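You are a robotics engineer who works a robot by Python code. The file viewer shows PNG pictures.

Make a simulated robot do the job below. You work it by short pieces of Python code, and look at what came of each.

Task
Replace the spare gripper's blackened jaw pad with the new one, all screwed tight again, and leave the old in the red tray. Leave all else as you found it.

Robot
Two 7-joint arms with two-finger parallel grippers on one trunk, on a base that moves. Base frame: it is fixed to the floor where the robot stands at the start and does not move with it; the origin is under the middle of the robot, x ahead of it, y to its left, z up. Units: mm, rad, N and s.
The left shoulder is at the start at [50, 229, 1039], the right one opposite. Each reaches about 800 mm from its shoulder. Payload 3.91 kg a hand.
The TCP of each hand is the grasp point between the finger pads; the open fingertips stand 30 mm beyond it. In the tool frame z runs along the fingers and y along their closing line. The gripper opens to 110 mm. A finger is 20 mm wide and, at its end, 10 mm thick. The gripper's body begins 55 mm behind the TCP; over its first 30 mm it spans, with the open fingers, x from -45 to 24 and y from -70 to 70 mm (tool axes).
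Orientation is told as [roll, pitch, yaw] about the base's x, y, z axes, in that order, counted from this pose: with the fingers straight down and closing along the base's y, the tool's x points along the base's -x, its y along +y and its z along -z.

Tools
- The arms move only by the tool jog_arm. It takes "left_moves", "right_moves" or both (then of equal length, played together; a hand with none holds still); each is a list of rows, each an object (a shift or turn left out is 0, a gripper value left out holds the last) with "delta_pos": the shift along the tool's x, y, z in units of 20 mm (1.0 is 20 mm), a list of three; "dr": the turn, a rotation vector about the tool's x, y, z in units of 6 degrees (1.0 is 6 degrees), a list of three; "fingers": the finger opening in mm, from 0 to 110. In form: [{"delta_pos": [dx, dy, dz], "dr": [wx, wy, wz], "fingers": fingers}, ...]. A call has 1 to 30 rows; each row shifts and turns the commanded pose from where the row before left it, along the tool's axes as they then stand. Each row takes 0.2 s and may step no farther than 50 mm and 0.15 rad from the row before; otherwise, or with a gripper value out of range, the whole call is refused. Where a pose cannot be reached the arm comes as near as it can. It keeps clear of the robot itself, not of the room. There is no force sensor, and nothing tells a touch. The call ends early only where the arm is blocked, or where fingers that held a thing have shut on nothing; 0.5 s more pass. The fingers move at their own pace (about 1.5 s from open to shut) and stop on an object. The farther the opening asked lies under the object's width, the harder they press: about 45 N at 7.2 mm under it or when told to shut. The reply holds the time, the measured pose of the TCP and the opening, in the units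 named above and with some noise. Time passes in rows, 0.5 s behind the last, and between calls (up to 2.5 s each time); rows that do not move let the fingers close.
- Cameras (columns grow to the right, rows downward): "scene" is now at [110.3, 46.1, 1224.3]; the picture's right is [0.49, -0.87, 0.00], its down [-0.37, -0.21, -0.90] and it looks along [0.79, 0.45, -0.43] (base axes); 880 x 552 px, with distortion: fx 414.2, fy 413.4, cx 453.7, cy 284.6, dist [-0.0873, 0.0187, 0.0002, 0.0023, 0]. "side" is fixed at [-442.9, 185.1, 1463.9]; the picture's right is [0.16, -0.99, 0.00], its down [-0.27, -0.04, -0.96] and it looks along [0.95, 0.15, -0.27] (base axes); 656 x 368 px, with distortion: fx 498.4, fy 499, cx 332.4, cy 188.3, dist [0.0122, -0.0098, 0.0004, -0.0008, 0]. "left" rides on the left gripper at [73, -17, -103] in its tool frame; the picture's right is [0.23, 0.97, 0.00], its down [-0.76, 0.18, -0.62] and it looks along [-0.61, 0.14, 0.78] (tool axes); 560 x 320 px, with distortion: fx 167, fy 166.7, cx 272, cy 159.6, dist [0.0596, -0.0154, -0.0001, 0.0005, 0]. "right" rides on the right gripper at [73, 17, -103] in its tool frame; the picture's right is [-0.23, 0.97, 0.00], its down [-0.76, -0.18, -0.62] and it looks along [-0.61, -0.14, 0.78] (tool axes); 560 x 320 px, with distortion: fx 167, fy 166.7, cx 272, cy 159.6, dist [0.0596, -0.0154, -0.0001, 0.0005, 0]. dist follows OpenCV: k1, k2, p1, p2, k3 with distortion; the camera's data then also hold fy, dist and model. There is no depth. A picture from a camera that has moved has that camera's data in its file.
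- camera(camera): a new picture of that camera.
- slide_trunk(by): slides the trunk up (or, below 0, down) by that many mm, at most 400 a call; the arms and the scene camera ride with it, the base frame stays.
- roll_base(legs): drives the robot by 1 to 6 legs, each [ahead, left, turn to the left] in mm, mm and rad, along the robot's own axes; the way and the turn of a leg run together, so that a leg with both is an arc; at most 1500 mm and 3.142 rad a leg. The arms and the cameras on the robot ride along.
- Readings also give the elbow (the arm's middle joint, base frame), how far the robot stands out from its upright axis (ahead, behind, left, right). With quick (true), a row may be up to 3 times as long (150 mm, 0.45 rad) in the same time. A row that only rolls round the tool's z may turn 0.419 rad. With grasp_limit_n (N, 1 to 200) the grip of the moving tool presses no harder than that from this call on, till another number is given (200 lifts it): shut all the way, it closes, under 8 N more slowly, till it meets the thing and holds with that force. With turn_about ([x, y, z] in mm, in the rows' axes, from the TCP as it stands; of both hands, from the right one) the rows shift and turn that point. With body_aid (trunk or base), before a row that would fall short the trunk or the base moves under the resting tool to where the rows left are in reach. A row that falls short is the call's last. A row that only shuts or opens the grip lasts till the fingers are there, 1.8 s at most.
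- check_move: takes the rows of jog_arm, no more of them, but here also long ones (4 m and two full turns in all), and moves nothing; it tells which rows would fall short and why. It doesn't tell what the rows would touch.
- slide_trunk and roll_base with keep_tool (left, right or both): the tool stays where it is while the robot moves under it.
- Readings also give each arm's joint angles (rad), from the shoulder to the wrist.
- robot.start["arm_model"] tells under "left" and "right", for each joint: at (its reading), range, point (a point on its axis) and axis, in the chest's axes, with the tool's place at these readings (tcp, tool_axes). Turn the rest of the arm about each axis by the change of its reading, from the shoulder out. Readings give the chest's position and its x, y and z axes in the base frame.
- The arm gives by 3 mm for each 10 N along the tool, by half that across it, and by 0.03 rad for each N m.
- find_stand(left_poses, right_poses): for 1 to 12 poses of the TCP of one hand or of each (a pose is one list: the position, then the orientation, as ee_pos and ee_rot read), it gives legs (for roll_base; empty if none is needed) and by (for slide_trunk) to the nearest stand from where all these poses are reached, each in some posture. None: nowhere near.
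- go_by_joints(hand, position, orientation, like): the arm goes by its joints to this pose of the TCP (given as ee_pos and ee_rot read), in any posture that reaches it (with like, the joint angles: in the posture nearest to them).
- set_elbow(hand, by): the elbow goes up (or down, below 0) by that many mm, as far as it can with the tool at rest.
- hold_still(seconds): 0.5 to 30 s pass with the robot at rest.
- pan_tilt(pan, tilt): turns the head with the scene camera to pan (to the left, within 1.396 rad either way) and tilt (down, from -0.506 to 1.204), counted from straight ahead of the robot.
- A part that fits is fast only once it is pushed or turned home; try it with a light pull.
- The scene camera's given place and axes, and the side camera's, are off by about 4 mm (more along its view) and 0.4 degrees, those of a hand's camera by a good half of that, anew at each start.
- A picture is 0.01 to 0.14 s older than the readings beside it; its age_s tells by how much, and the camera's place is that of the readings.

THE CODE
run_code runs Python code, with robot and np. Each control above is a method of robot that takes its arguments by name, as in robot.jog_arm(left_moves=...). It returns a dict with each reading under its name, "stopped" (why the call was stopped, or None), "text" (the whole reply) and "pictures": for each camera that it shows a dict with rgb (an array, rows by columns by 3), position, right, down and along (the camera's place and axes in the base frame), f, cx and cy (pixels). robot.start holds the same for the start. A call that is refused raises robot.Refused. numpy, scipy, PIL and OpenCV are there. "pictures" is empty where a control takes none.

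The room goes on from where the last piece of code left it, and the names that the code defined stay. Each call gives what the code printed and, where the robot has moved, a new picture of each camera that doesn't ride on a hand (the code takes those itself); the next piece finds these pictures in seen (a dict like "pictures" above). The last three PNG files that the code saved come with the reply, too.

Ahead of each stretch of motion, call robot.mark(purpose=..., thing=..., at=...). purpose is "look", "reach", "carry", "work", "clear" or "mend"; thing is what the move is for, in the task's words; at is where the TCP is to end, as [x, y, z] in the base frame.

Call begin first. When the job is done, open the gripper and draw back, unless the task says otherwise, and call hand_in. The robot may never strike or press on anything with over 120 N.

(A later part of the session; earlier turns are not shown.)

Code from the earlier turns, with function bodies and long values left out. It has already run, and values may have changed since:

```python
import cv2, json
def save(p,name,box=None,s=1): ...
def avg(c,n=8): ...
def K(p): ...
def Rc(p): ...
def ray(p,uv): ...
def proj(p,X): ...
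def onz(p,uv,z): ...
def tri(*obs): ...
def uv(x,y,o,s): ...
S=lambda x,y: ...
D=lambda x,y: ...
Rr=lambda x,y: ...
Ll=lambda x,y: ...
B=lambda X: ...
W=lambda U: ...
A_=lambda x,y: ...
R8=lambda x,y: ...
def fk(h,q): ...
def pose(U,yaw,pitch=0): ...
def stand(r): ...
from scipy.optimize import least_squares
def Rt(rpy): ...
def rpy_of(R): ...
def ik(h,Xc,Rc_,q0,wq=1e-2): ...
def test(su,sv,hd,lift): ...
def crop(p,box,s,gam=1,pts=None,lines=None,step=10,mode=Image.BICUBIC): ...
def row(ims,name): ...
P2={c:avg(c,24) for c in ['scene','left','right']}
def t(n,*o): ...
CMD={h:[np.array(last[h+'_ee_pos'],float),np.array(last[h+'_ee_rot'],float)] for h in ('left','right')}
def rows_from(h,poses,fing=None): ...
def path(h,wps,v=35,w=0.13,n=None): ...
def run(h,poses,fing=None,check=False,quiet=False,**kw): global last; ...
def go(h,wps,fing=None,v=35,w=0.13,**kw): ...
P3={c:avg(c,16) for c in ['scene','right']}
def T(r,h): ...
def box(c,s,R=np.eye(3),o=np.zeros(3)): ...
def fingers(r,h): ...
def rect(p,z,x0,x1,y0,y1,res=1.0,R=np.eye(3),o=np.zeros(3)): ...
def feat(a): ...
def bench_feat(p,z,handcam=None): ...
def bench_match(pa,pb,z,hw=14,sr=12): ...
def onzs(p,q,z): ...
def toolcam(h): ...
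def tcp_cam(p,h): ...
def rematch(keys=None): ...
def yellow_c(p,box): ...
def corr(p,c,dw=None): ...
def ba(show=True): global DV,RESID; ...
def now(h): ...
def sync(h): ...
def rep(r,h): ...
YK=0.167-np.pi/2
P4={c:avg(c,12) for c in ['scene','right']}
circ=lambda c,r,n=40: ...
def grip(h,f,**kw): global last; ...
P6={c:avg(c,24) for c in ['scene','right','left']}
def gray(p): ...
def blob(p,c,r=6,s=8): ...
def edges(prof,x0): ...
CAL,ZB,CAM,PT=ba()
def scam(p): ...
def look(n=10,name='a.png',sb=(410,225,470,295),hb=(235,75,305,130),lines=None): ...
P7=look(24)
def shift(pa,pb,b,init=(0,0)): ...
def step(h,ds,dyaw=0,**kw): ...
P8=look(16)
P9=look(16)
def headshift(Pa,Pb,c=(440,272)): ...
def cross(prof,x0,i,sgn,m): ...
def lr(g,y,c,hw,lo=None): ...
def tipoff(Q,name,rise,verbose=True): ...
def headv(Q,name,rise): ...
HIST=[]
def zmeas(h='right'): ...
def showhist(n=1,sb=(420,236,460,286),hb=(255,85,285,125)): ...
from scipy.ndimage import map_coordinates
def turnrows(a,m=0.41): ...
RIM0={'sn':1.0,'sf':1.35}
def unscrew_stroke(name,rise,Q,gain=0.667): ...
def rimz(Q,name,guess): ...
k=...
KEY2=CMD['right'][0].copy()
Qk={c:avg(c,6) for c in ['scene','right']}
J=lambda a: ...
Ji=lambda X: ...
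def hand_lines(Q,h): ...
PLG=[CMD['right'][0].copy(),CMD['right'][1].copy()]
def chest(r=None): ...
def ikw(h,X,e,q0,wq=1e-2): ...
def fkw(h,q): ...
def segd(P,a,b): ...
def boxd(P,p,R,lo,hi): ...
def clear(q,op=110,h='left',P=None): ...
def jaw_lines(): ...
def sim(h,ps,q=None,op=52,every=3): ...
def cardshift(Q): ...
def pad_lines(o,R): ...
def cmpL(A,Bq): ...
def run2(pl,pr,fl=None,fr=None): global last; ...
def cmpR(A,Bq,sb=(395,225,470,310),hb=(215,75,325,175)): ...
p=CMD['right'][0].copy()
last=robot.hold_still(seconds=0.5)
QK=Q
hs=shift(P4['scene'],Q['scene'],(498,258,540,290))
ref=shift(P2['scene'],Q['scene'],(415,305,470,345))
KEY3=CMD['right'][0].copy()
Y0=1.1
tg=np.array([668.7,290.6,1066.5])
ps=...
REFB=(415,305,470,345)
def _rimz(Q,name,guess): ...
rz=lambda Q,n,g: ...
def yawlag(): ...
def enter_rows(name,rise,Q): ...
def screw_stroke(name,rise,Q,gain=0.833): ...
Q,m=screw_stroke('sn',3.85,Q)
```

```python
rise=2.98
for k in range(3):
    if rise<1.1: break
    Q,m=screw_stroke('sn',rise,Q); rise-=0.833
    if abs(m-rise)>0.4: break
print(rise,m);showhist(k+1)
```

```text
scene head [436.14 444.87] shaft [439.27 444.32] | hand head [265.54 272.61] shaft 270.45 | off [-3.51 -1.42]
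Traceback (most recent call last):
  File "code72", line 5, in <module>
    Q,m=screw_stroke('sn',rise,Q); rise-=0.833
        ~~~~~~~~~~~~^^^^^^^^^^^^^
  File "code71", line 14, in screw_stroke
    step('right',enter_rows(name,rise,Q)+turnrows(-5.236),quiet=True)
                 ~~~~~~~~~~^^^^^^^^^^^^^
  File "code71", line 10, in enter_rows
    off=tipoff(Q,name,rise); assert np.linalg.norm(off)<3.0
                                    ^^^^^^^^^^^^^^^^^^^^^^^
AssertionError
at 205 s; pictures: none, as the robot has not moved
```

```python
def enter_rows(name,rise,Q):
    off=tipoff(Q,name,rise); assert np.linalg.norm(off)<4.5
    if np.linalg.norm(off)>2.0:
        step('right',[(-off[0]*.75,-off[1]*.75,-0.2),(0,0,-0.2),(0,0,-0.2)],quiet=True)
        off=tipoff({c:avg(c,10) for c in ['scene','right']},name,rise); assert np.linalg.norm(off)<2.5
    dz=1052.2+rise-CMD['right'][0][2]
    return [(-off[0]*.65,-off[1]*.65,dz*0.1),(0,0,dz*0.15),(0,0,dz*0.2),(0,0,dz*0.3),(0,0,dz*0.25)]
rise=2.98
for k in range(3):
    if rise<1.1: break
    Q,m=screw_stroke('sn',rise,Q); rise-=0.833
    if abs(m-rise)>0.4: break
print(rise,m);showhist(k+1)
```

```text
scene head [436.14 444.87] shaft [439.27 444.32] | hand head [265.54 272.61] shaft 270.45 | off [-3.51 -1.42]
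scene head [436.13 444.89] shaft [438.31 443.33] | hand head [267.01 274.28] shaft 270.45 | off [-0.27 -0.7 ]
t 214.3 cmd [ 669.38  292.9  1064.65] z in 1060.3 z out-cmd 4.42 open 15.8 yawlag [1.88 2.81 2.01] rise [2.32, 2.2] chest [294.4, 317.0, 1150.2]
scene head [436.18 444.88] shaft [435.65 441.04] | hand head [266.77 273.91] shaft 270.84 | off [0.72 1.83]
t 222.8 cmd [ 668.91  291.71 1063.81] z in 1058.5 z out-cmd 2.9 open 15.7 yawlag [7.9  5.81 7.94] rise [1.43, 1.53] chest [294.7, 317.8, 1148.2]
scene head [436.22 444.83] shaft [436.67 441.9 ] | hand head [266.99 274.19] shaft 270.85 | off [0.32 0.88]
t 231.2 cmd [ 668.7   291.14 1062.98] z in 1057.85 z out-cmd 1.5 open 15.7 yawlag [6.08 7.81 7.24] rise [0.63, 0.44] chest [294.8, 317.7, 1148.4]
0.4810000000000003 0.535
at 231 s; pictures: scene, side, a.png, b.png
```

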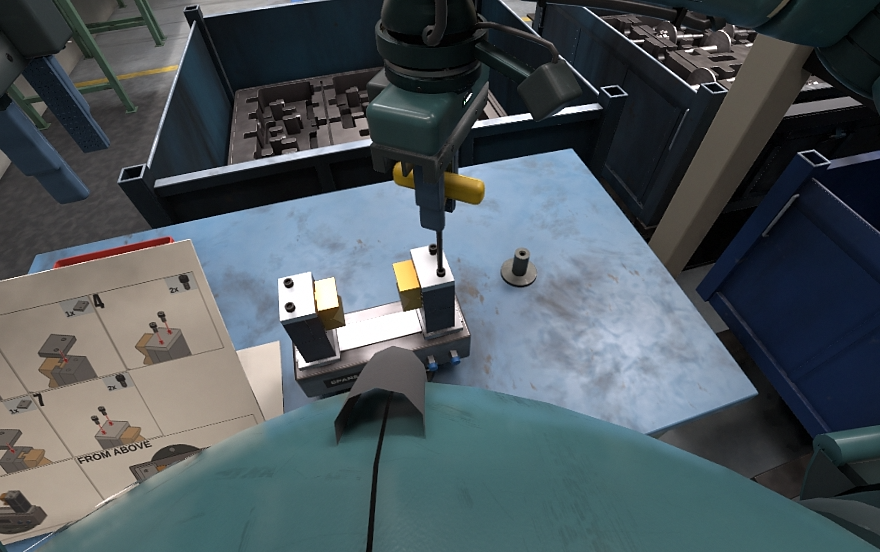

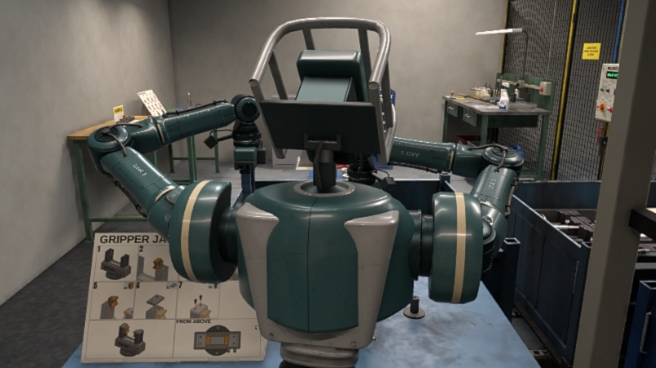

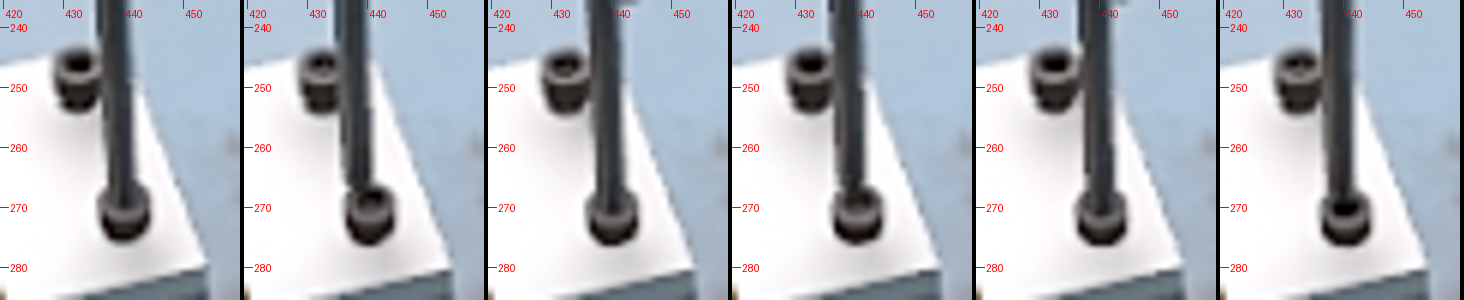

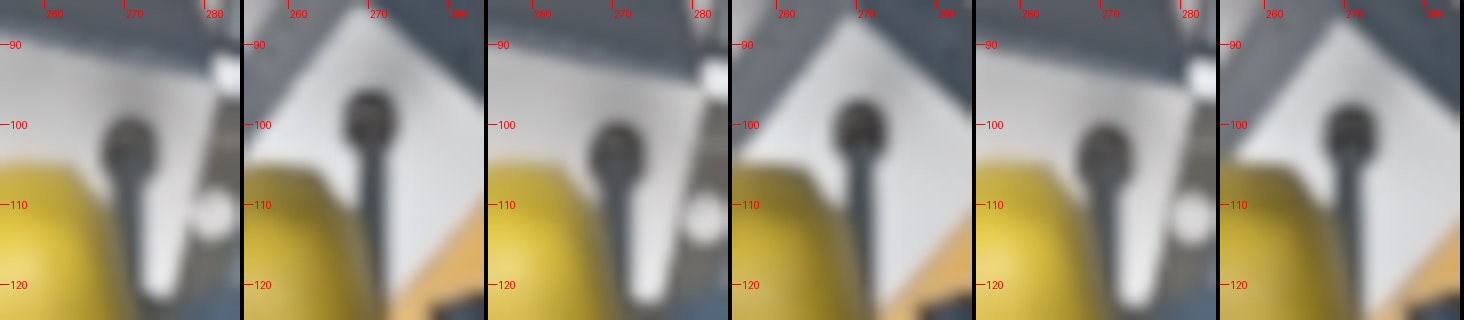

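```python
def handle_u(p):
    a=p['rgb'].astype(float);y=(a[...,0]+a[...,1])/2-a[...,2];y=y/(a.sum(2)/3+20);out=[]
    for r_ in (118,):
        pr=y[r_-2:r_+3,232:282].mean(0);m=pr[20:28].mean()*0.55
        out.append(cross(-pr,232,24,-1,-m))
    return round(float(out[0]),2)
TL=[]
def tstate(name):
    q={c:avg(c,4) for c in ['scene','right']}
    try: hu=handle_u(q['right'])
    except Exception: hu=None
    s=dict(yaw=round(CMD['right'][1][2],3),op=last['right_opening'],lag=round(yawlag().mean(),1),hu=hu,z=round(zmeas(),1),rise=rz(q,name,0.2),stop=last['stopped']);TL.append((s,q));print(s);return s
step('right',enter_rows('sn',0.55,Q)+turnrows(-1.9,0.35),quiet=True)
s0=tstate('sn')
while CMD['right'][1][2]>-4.3:
    step('right',[(0,0,0,-0.1),(0,0,0,-0.1)],quiet=True);s=tstate('sn')
    if s['stop'] or s['op']>s0['op']+0.35 or s['lag']>16: break
row([crop(q['right'],(225,85,315,190),8,0.7) for _,q in(TL[0],TL[-1])],'b.png');row([crop(q['scene'],(395,215,470,300),10,0.6) for _,q in(TL[0],TL[-1])],'a.png')
```

```text
scene head [436.19 444.89] shaft [436.9  441.94] | hand head [267.38 274.46] shaft 270.79 | off [0.81 0.7 ]
{'yaw': np.float64(-0.8), 'op': 15.7, 'lag': np.float64(3.1), 'hu': 243.63, 'z': np.float64(1057.9), 'rise': 0.06, 'stop': None}
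{'yaw': np.float64(-1.0), 'op': 15.7, 'lag': np.float64(3.1), 'hu': 243.54, 'z': np.float64(1058.1), 'rise': 0.11, 'stop': None}
{'yaw': np.float64(-1.2), 'op': 15.7, 'lag': np.float64(1.3), 'hu': 243.43, 'z': np.float64(1057.6), 'rise': 0.05, 'stop': None}
{'yaw': np.float64(-1.4), 'op': 15.7, 'lag': np.float64(3.1), 'hu': 243.49, 'z': np.float64(1057.7), 'rise': 0.02, 'stop': None}
{'yaw': np.float64(-1.6), 'op': 15.7, 'lag': np.float64(9.8), 'hu': 243.53, 'z': np.float64(1057.5), 'rise': 0.11, 'stop': None}
{'yaw': np.float64(-1.8), 'op': 15.7, 'lag': np.float64(3.4), 'hu': 243.57, 'z': np.float64(1057.8), 'rise': 0.12, 'stop': None}
{'yaw': np.float64(-2.0), 'op': 15.7, 'lag': np.float64(0.9), 'hu': 243.47, 'z': np.float64(1057.2), 'rise': 0.03, 'stop': None}
{'yaw': np.float64(-2.2), 'op': 15.7, 'lag': np.float64(7.6), 'hu': 243.51, 'z': np.float64(1057.9), 'rise': 0.02, 'stop': None}
{'yaw': np.float64(-2.4), 'op': 15.7, 'lag': np.float64(6.5), 'hu': 243.43, 'z': np.float64(1057.9), 'rise': -0.08, 'stop': None}
{'yaw': np.float64(-2.6), 'op': 15.7, 'lag': np.float64(2.0), 'hu': 243.24, 'z': np.float64(1058.0), 'rise': -0.14, 'stop': None}
{'yaw': np.float64(-2.8), 'op': 15.7, 'lag': np.float64(0.9), 'hu': 243.15, 'z': np.float64(1058.1), 'rise': -0.17, 'stop': None}
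{'yaw': np.float64(-3.0), 'op': 15.7, 'lag': np.float64(-0.9), 'hu': 242.82, 'z': np.float64(1057.9), 'rise': -0.13, 'stop': None}
{'yaw': np.float64(-3.2), 'op': 15.7, 'lag': np.float64(6.3), 'hu': 242.28, 'z': np.float64(1057.6), 'rise': -0.17, 'stop': None}
{'yaw': np.float64(-3.4), 'op': 15.7, 'lag': np.float64(-1.6), 'hu': 241.94, 'z': np.float64(1058.1), 'rise': -0.28, 'stop': None}
{'yaw': np.float64(-3.6), 'op': 15.7, 'lag': np.float64(10.7), 'hu': 241.91, 'z': np.float64(1057.7), 'rise': -0.15, 'stop': None}
{'yaw': np.float64(-3.8), 'op': 15.7, 'lag': np.float64(9.8), 'hu': 235.4, 'z': np.float64(1057.7), 'rise': -0.17, 'stop': None}
{'yaw': np.float64(-4.0), 'op': 15.7, 'lag': np.float64(11.5), 'hu': 237.22, 'z': np.float64(1057.7), 'rise': -0.25, 'stop': None}
{'yaw': np.float64(-4.2), 'op': 15.7, 'lag': np.float64(17.8), 'hu': 242.2, 'z': np.float64(1057.5), 'rise': -0.33, 'stop': None}
at 247 s; pictures: scene, side, b.png, a.png
```

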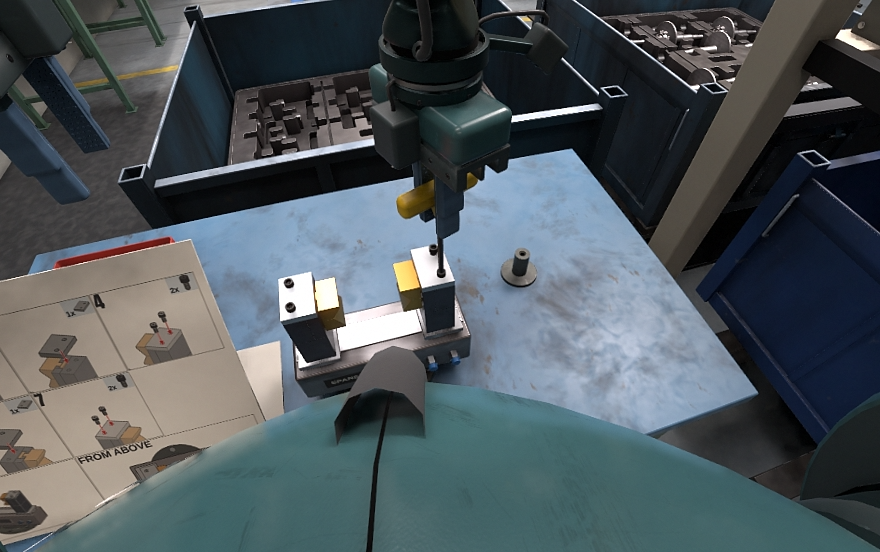

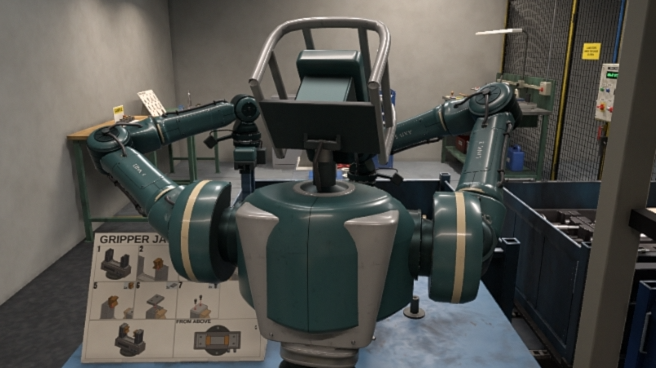

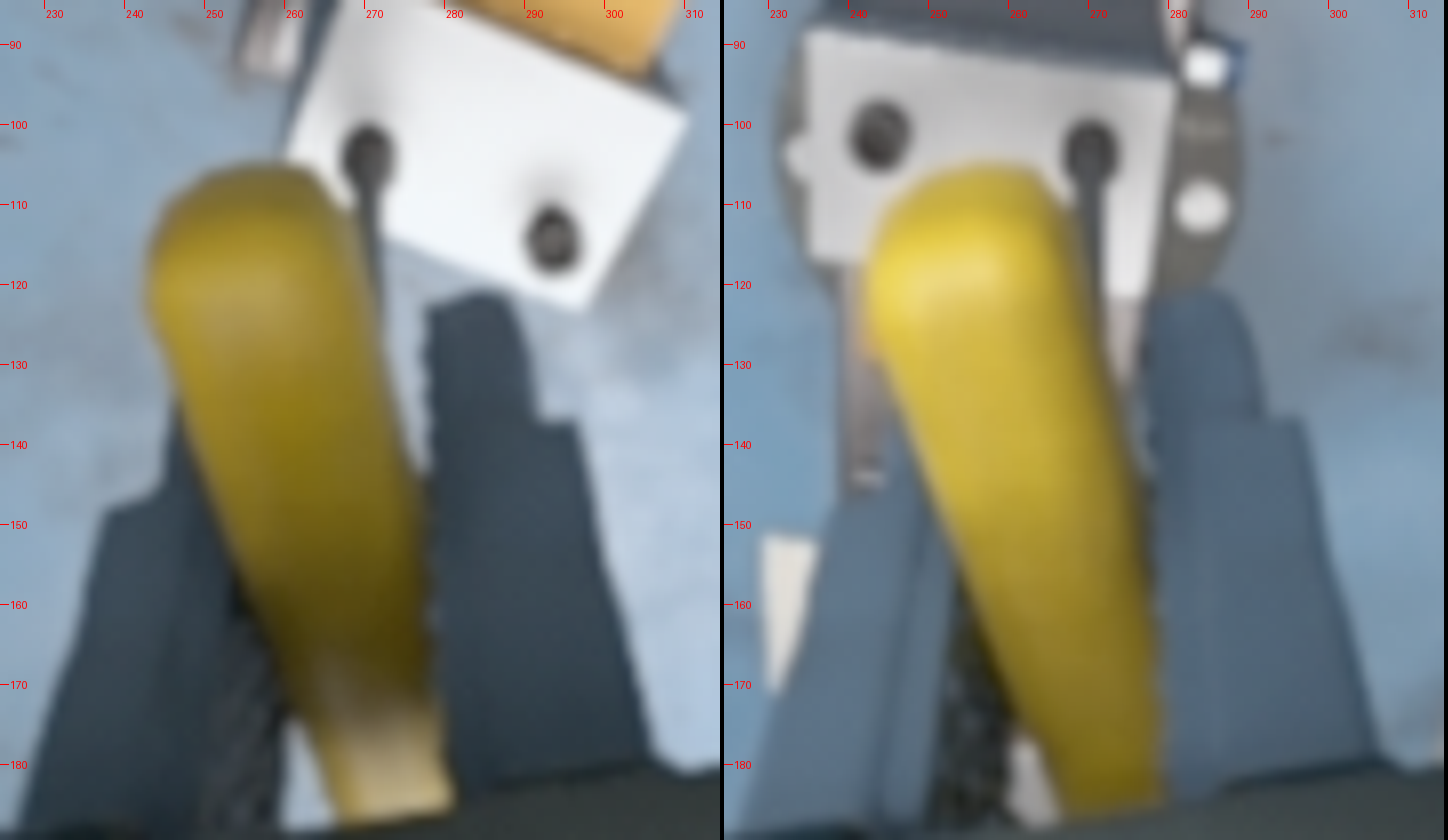

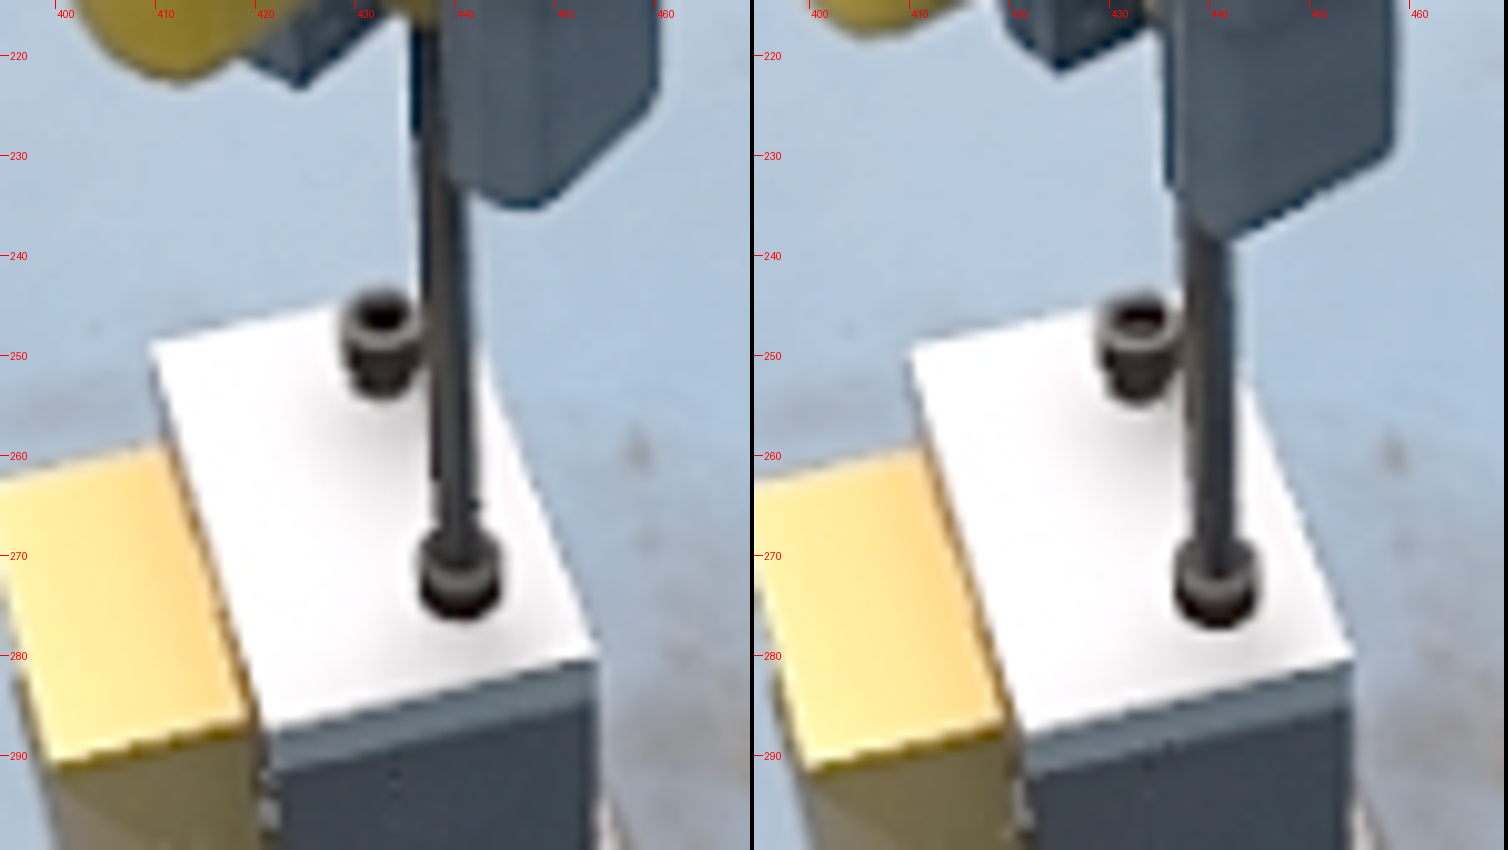

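```python
while CMD['right'][1][2]>-4.65:
    step('right',[(0,0,0,-0.05),(0,0,0,-0.05)],quiet=True);s=tstate('sn')
    if s['stop'] or s['op']>s0['op']+0.35 or s['lag']>32: break
rep(last,'right')
row([crop(q['right'],(225,85,315,190),8,0.7) for _,q in(TL[17],TL[-1])],'b.png');row([crop(q['scene'],(395,215,470,300),10,0.6) for q in(P9,TL[-1][1])],'a.png')
```

```text
{'yaw': np.float64(-4.3), 'op': 15.8, 'lag': np.float64(20.3), 'hu': 242.38, 'z': np.float64(1058.2), 'rise': -0.28, 'stop': None}
{'yaw': np.float64(-4.4), 'op': 16.3, 'lag': np.float64(23.3), 'hu': 241.47, 'z': np.float64(1057.8), 'rise': -0.32, 'stop': None}
t 248.4 right stop None cmd [ 668.17  290.68 1052.75] yaw -4.400 | cam d [ 0.65 -1.94  4.7 ] mrad [-1.86 -2.06 23.15] | read d [ 0.23 -0.78  6.55] | fk d [-0.36 -1.63  3.93] open 16.3 q [ 2.35  0.24 -2.1   1.87 -0.88  1.16  2.49] elb [ 570.   28. 1357.] chest [ 294.6  317.8 1149. ]
at 248 s; pictures: scene, side, b.png, a.png
```

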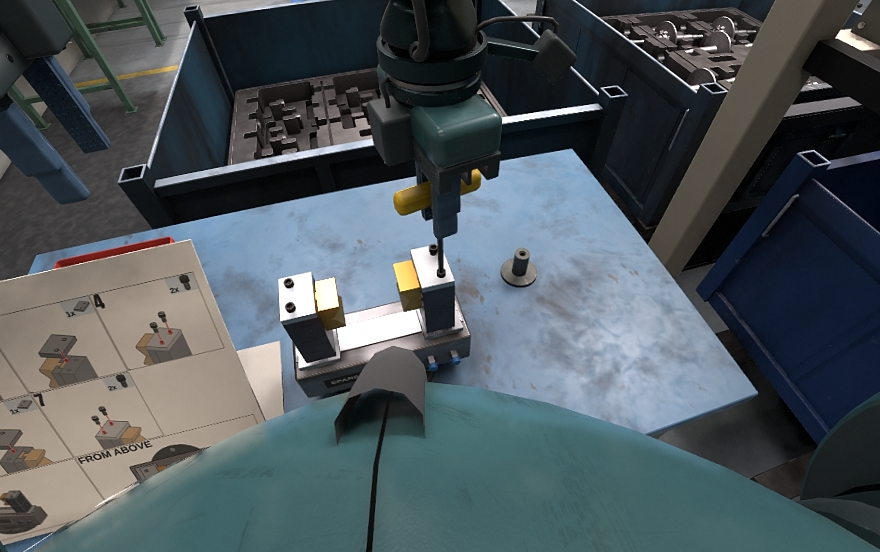

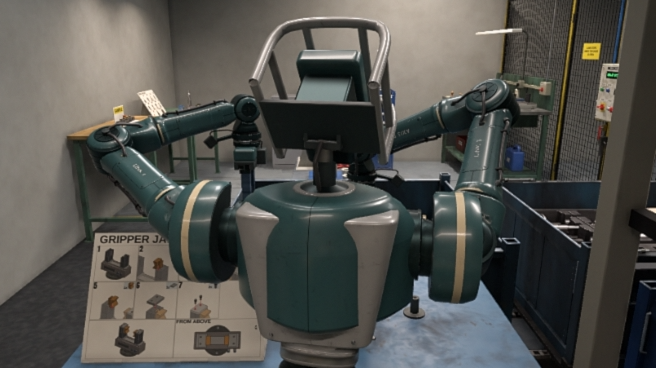

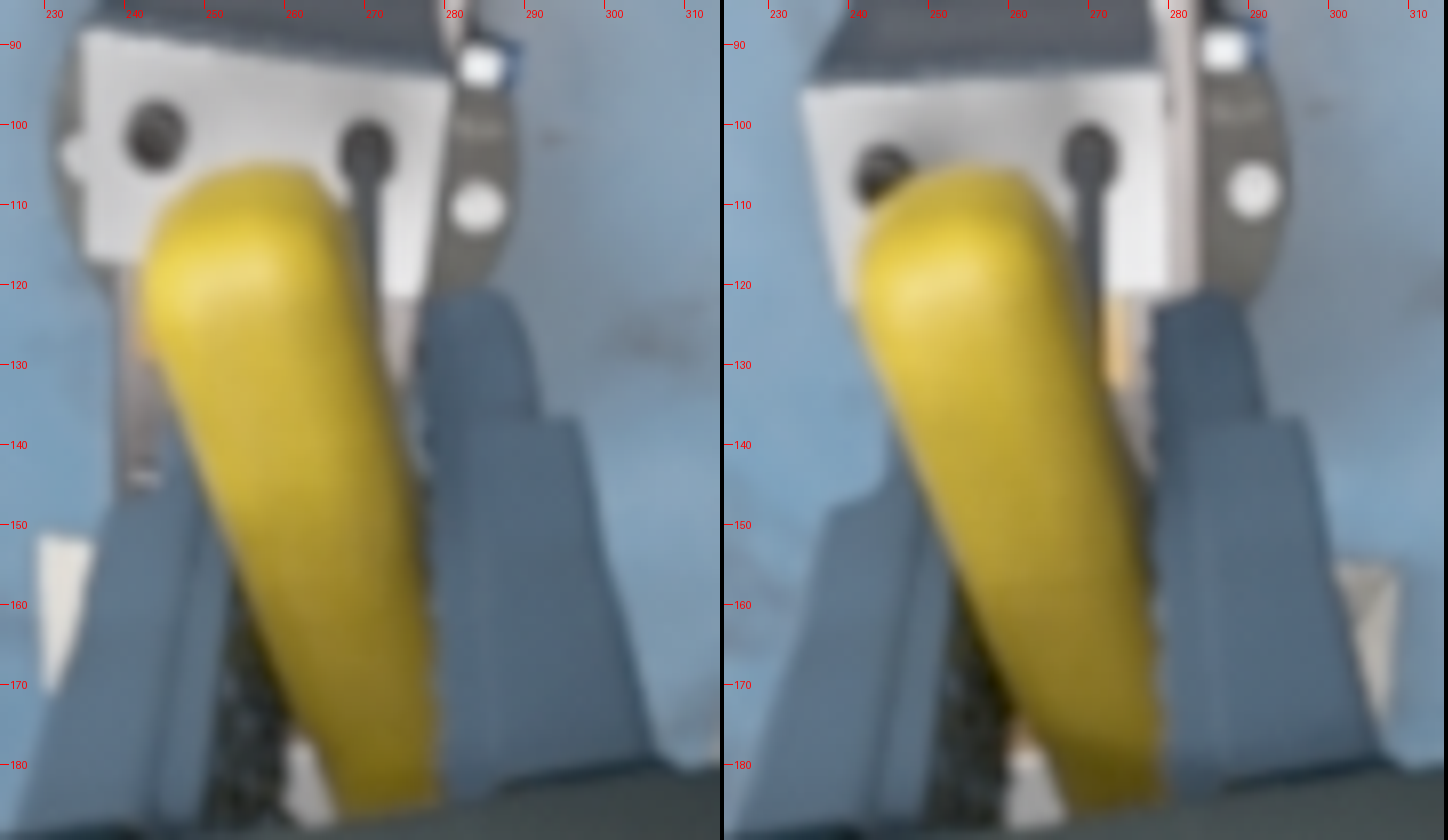

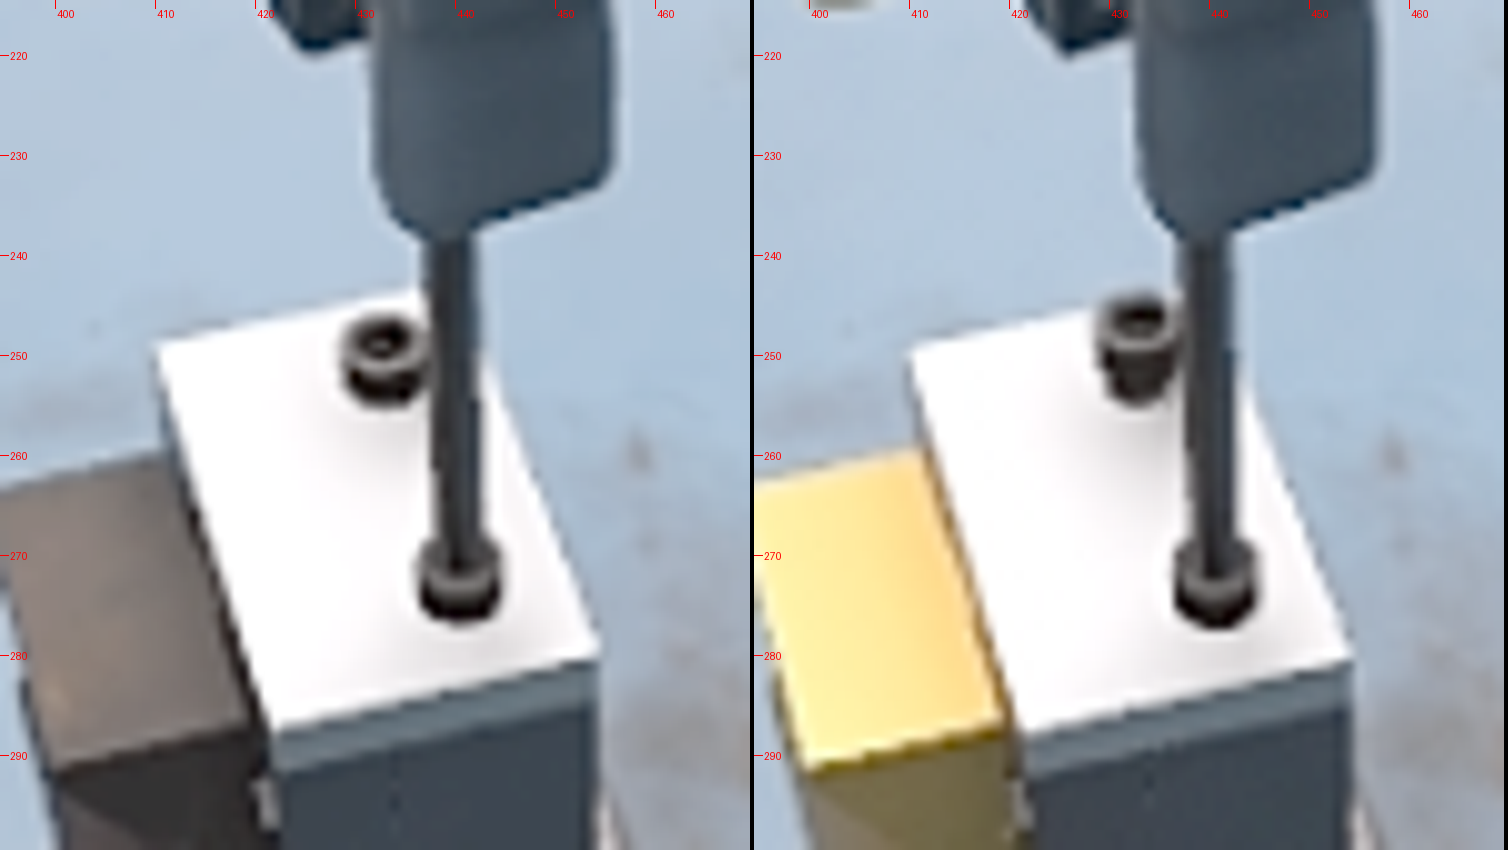

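```python
Qn={c:avg(c,24) for c in ['scene','right']}
def refs(A,Bq):
    for n,b in (('leftjaw',(272,266,312,325)),('holder',(498,258,540,290)),('jawfoot',REFB),('nipples',(428,345,466,376)),('jaw right edge/body',(452,292,478,345)),('stain',(452,250,470,268)),('plate front',(426,281,458,294)),('crate',(380,115,520,160)),('head',(433,270,448,281))):
        try: print(n,shift(A['scene'],Bq['scene'],b),end='; ')
        except Exception as e: print(n,'fail',end='; ')
    print('pose pred',proj(scam(Bq['scene']),PT['sn'])-proj(scam(A['scene']),PT['sn']))
refs(P9,Qn);refs(P8,Qn);refs(Qk,QK)
```

```text
leftjaw [0.19 0.19]; holder [0.1 0.2]; jawfoot [0.1  0.14]; nipples [0.1  0.18]; jaw right edge/body [0.12 0.27]; stain [0.09 0.2 ]; plate front [0.07 0.39]; crate [ 1.8  -0.11]; head [0.2  0.42]; pose pred [[0.08 0.36]]
leftjaw [0.17 0.14]; holder [0.02 0.16]; jawfoot [0.02 0.09]; nipples [0.06 0.09]; jaw right edge/body [0.03 0.22]; stain [0.02 0.19]; plate front [-0.02  0.3 ]; crate [1.5  0.01]; head [0.04 0.32]; pose pred [[-0.04  0.3 ]]
leftjaw [0.14 0.  ]; holder [-0.01  0.12]; jawfoot [0.06 0.03]; nipples [-0.02  0.12]; jaw right edge/body [0.04 0.14]; stain [-0.02  0.11]; plate front [-0.03  0.13]; crate [-0.04  0.09]; head [0.15 0.33]; pose pred [[0.01 0.18]]
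at 248 s; pictures: none, as the robot has not moved
```

```python
def ecc(A,Bq,boxes,motion=cv2.MOTION_EUCLIDEAN,M0=None):
    a=cv2.GaussianBlur(gray(A),(0,0),0.6);b=cv2.GaussianBlur(gray(Bq),(0,0),0.6)
    Y,X=np.concatenate([np.mgrid[q[1]:q[3],q[0]:q[2]].reshape(2,-1) for q in boxes],1);c=np.array([269.5,103.5]);v=a[Y,X]
    def f(p):
        x=X-c[0];y=Y-c[1];return map_coordinates(b,[c[1]+y+p[1]+p[2]*x*1.0,c[0]+x+p[0]-p[2]*y],order=3)*(1+p[3])+p[4]-v
    return least_squares(f,np.zeros(5),x_scale=[1,1,.01,.1,10]).x[:3]*[1,1,1000]
for A in (P8,P9):
    print('plate edges',ecc(A['right'],Qn['right'],[(229,90,262,99),(229,96,239,118),(262,88,277,97),(274,112,281,124)]),'jaw edges',ecc(A['right'],Qn['right'],[(230,76,248,91),(271,76,280,88),(245,73,275,82)]),'head',ecc(A['right'],Qn['right'],[(264,97,276,106)]))
row([crop(q['right'],(225,70,295,130),11,0.8) for q in(P9,Qn)],'b.png')
```

```text
plate edges [0.13 0.45 4.77] jaw edges [ 0.    0.1  24.51] head [ 0. -0. -0.]
plate edges [ 0.17  0.34 11.22] jaw edges [ 0.08  0.07 28.59] head [ 0.75  0.56 -4.05]
at 248 s; pictures: b.png
```

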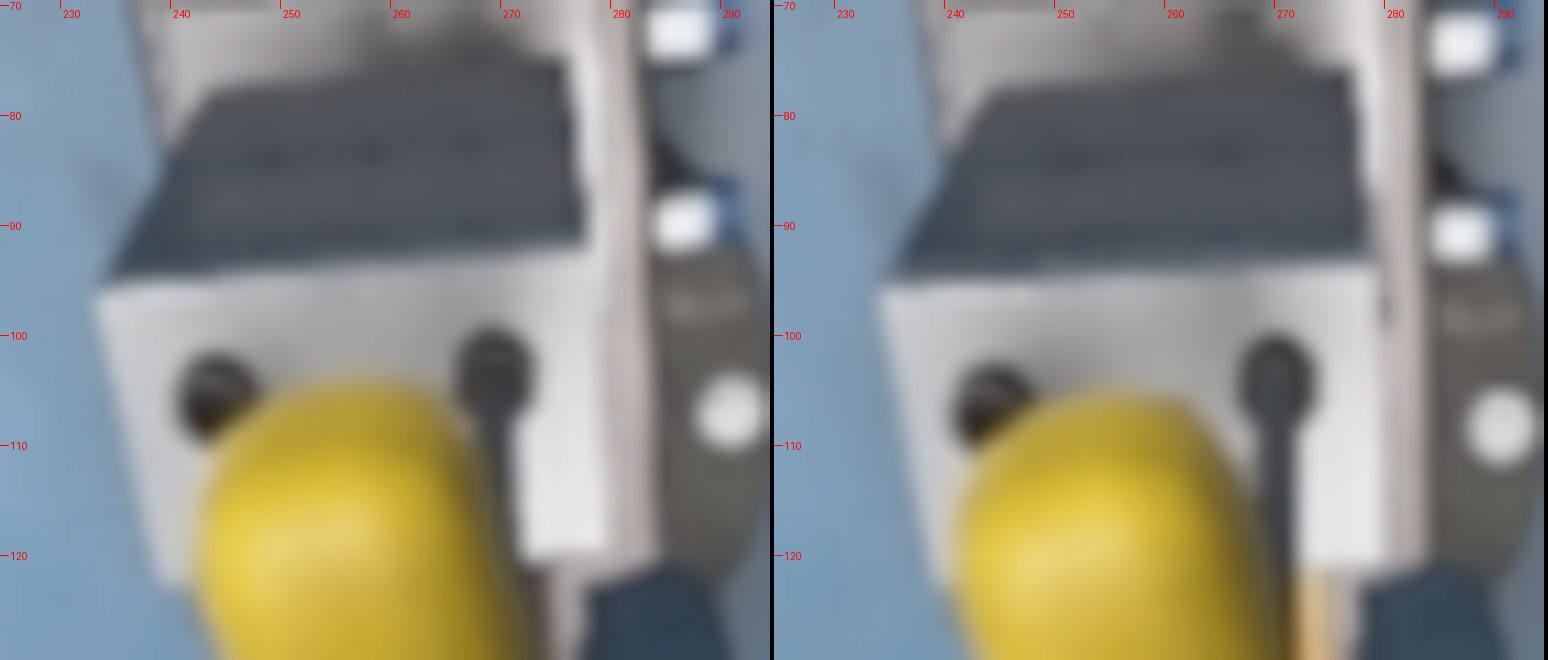

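```python
def ecc(A,Bq,boxes,rot=None):
    a=cv2.GaussianBlur(gray(A),(0,0),0.6).astype(float);b=cv2.GaussianBlur(gray(Bq),(0,0),0.6).astype(float)
    Y,X=np.concatenate([np.mgrid[q[1]:q[3],q[0]:q[2]].reshape(2,-1) for q in boxes],1);c=np.array([269.5,103.5]);v=a[Y,X]
    def f(p):
        x=X-c[0];y=Y-c[1];w=p[2] if rot is None else rot;return map_coordinates(b,[c[1]+y+p[1]+w*x,c[0]+x+p[0]-w*y],order=3)*(1+p[3])+p[4]-v
    return least_squares(f,np.zeros(5),x_scale=[1,1,.01,.1,10]).x[:3]*[1,1,1000]
for A in (P8,P9):
    print('plate edges',ecc(A['right'],Qn['right'],[(229,90,262,99),(229,96,239,118),(262,88,277,97),(274,112,281,119)]),'jaw edges',ecc(A['right'],Qn['right'],[(230,76,248,91),(271,76,280,88),(245,73,275,82)]),'head',ecc(A['right'],Qn['right'],[(264,97,276,106)],0),'nipples',ecc(A['right'],Qn['right'],[(282,66,295,96)],0.025),'bolt',ecc(A['right'],Qn['right'],[(285,101,297,114)],0.025))
```

```text
plate edges [ 0.46  1.04 21.59] jaw edges [ 0.31  0.47 16.36] head [  0.81   1.05 619.47] nipples [  -0.32    0.75 -138.18] bolt [  -0.44    0.75 -217.41]
plate edges [ 0.56  0.78 25.65] jaw edges [ 0.32  0.64 24.48] head [   0.85    0.62 -219.59] nipples [  -0.07    0.76 -103.01] bolt [  -0.25    0.74 -136.11]
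at 248 s; pictures: none, as the robot has not moved
```

```python
step('right',[(0,0,0,-0.05),(0,0,0,-0.05)],quiet=True);s=tstate('sn')
row([crop(q['right'],(225,85,315,190),8,0.7) for _,q in(TL[-2],TL[-1])],'b.png')
```

```text
{'yaw': np.float64(-4.5), 'op': 16.4, 'lag': np.float64(25.7), 'hu': 240.91, 'z': np.float64(1058.0), 'rise': -0.26, 'stop': None}
at 249 s; pictures: scene, side, b.png
```

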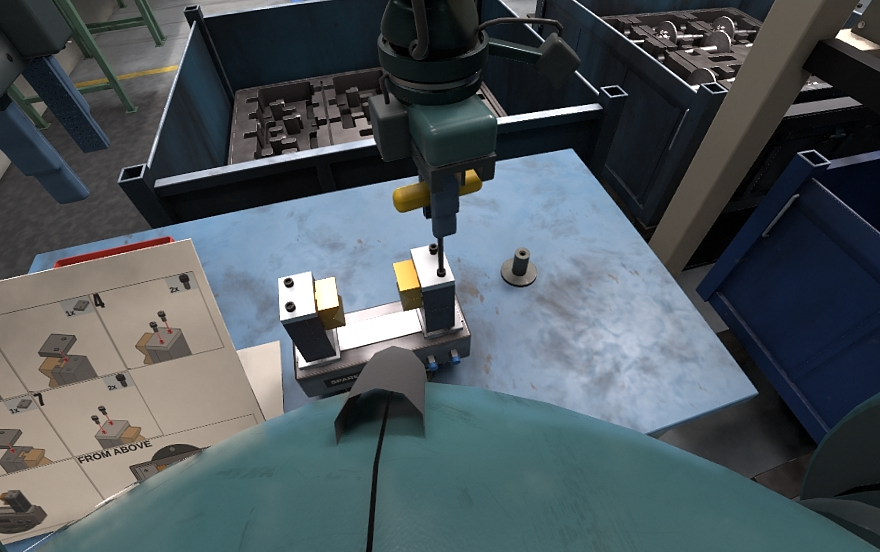

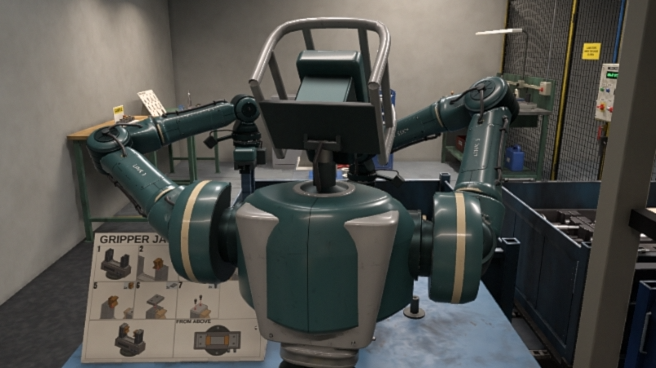

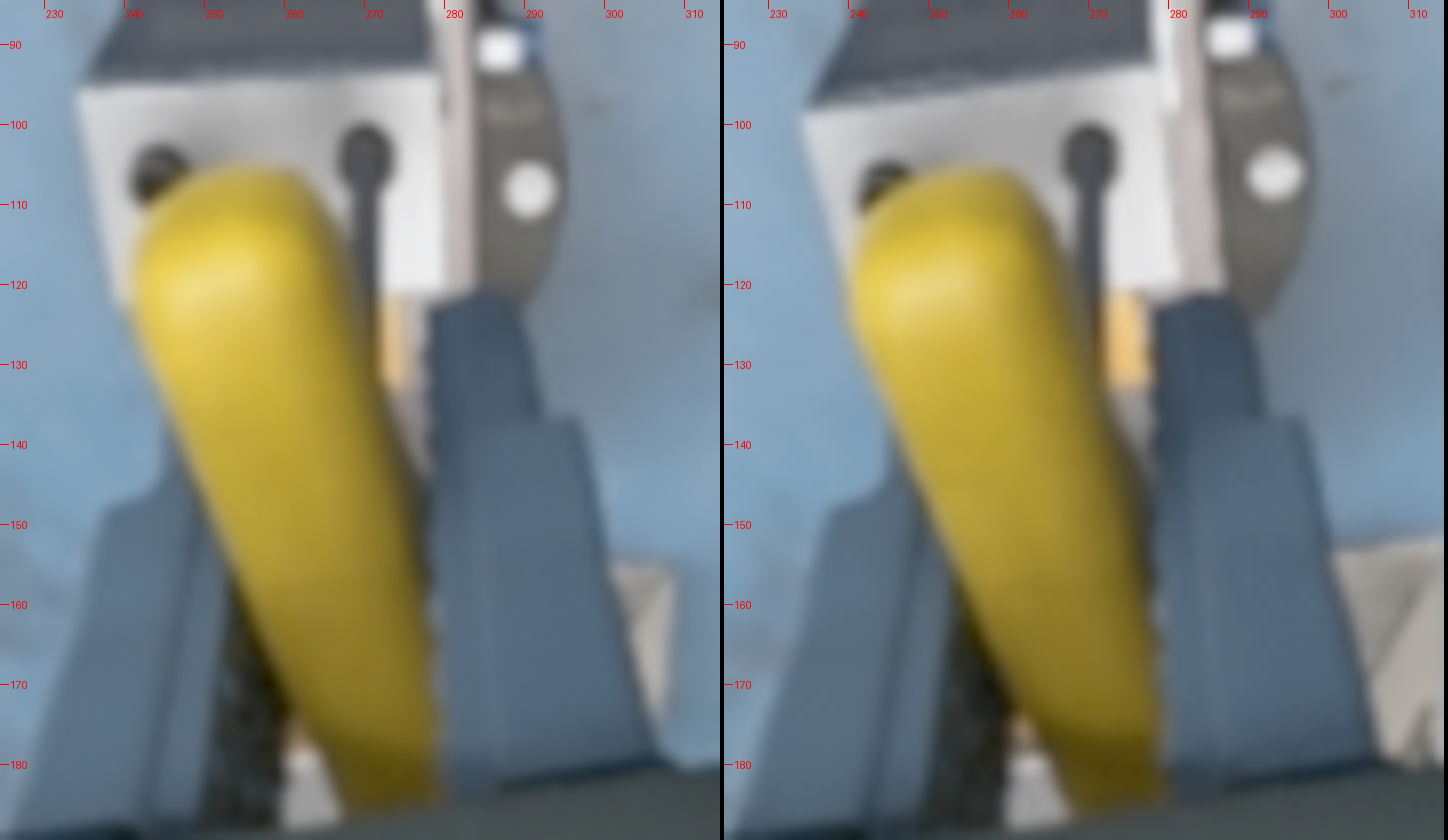

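```python
prevlag=25.7
while CMD['right'][1][2]>-4.75:
    step('right',[(0,0,0,-0.05),(0,0,0,-0.05)],quiet=True);s=tstate('sn')
    if s['stop'] or s['op']>17.3 or s['lag']>34 or s['lag']<prevlag-7: break
    prevlag=s['lag']
rep(last,'right')
row([crop(q['right'],(225,85,315,190),8,0.7) for _,q in(TL[-2],TL[-1])],'b.png')
```

```text
{'yaw': np.float64(-4.6), 'op': 16.4, 'lag': np.float64(23.0), 'hu': 240.63, 'z': np.float64(1057.9), 'rise': -0.23, 'stop': None}
{'yaw': np.float64(-4.7), 'op': 16.1, 'lag': np.float64(27.4), 'hu': 240.52, 'z': np.float64(1058.2), 'rise': -0.19, 'stop': None}
{'yaw': np.float64(-4.8), 'op': 16.2, 'lag': np.float64(31.8), 'hu': 239.91, 'z': np.float64(1057.9), 'rise': -0.19, 'stop': None}
t 251.0 right stop None cmd [ 668.17  290.68 1052.75] yaw -4.800 | cam d [ 0.63 -0.62  3.15] mrad [-4.75 -1.61 31.95] | read d [ 0.53 -0.88  6.55] | fk d [-0.3  -1.19  5.7 ] open 16.2 q [ 2.42  0.2  -2.18  1.86 -0.79  1.1   2.82] elb [ 556.   39. 1374.] chest [ 294.   318.3 1149.9]
at 251 s; pictures: scene, side, b.png
```

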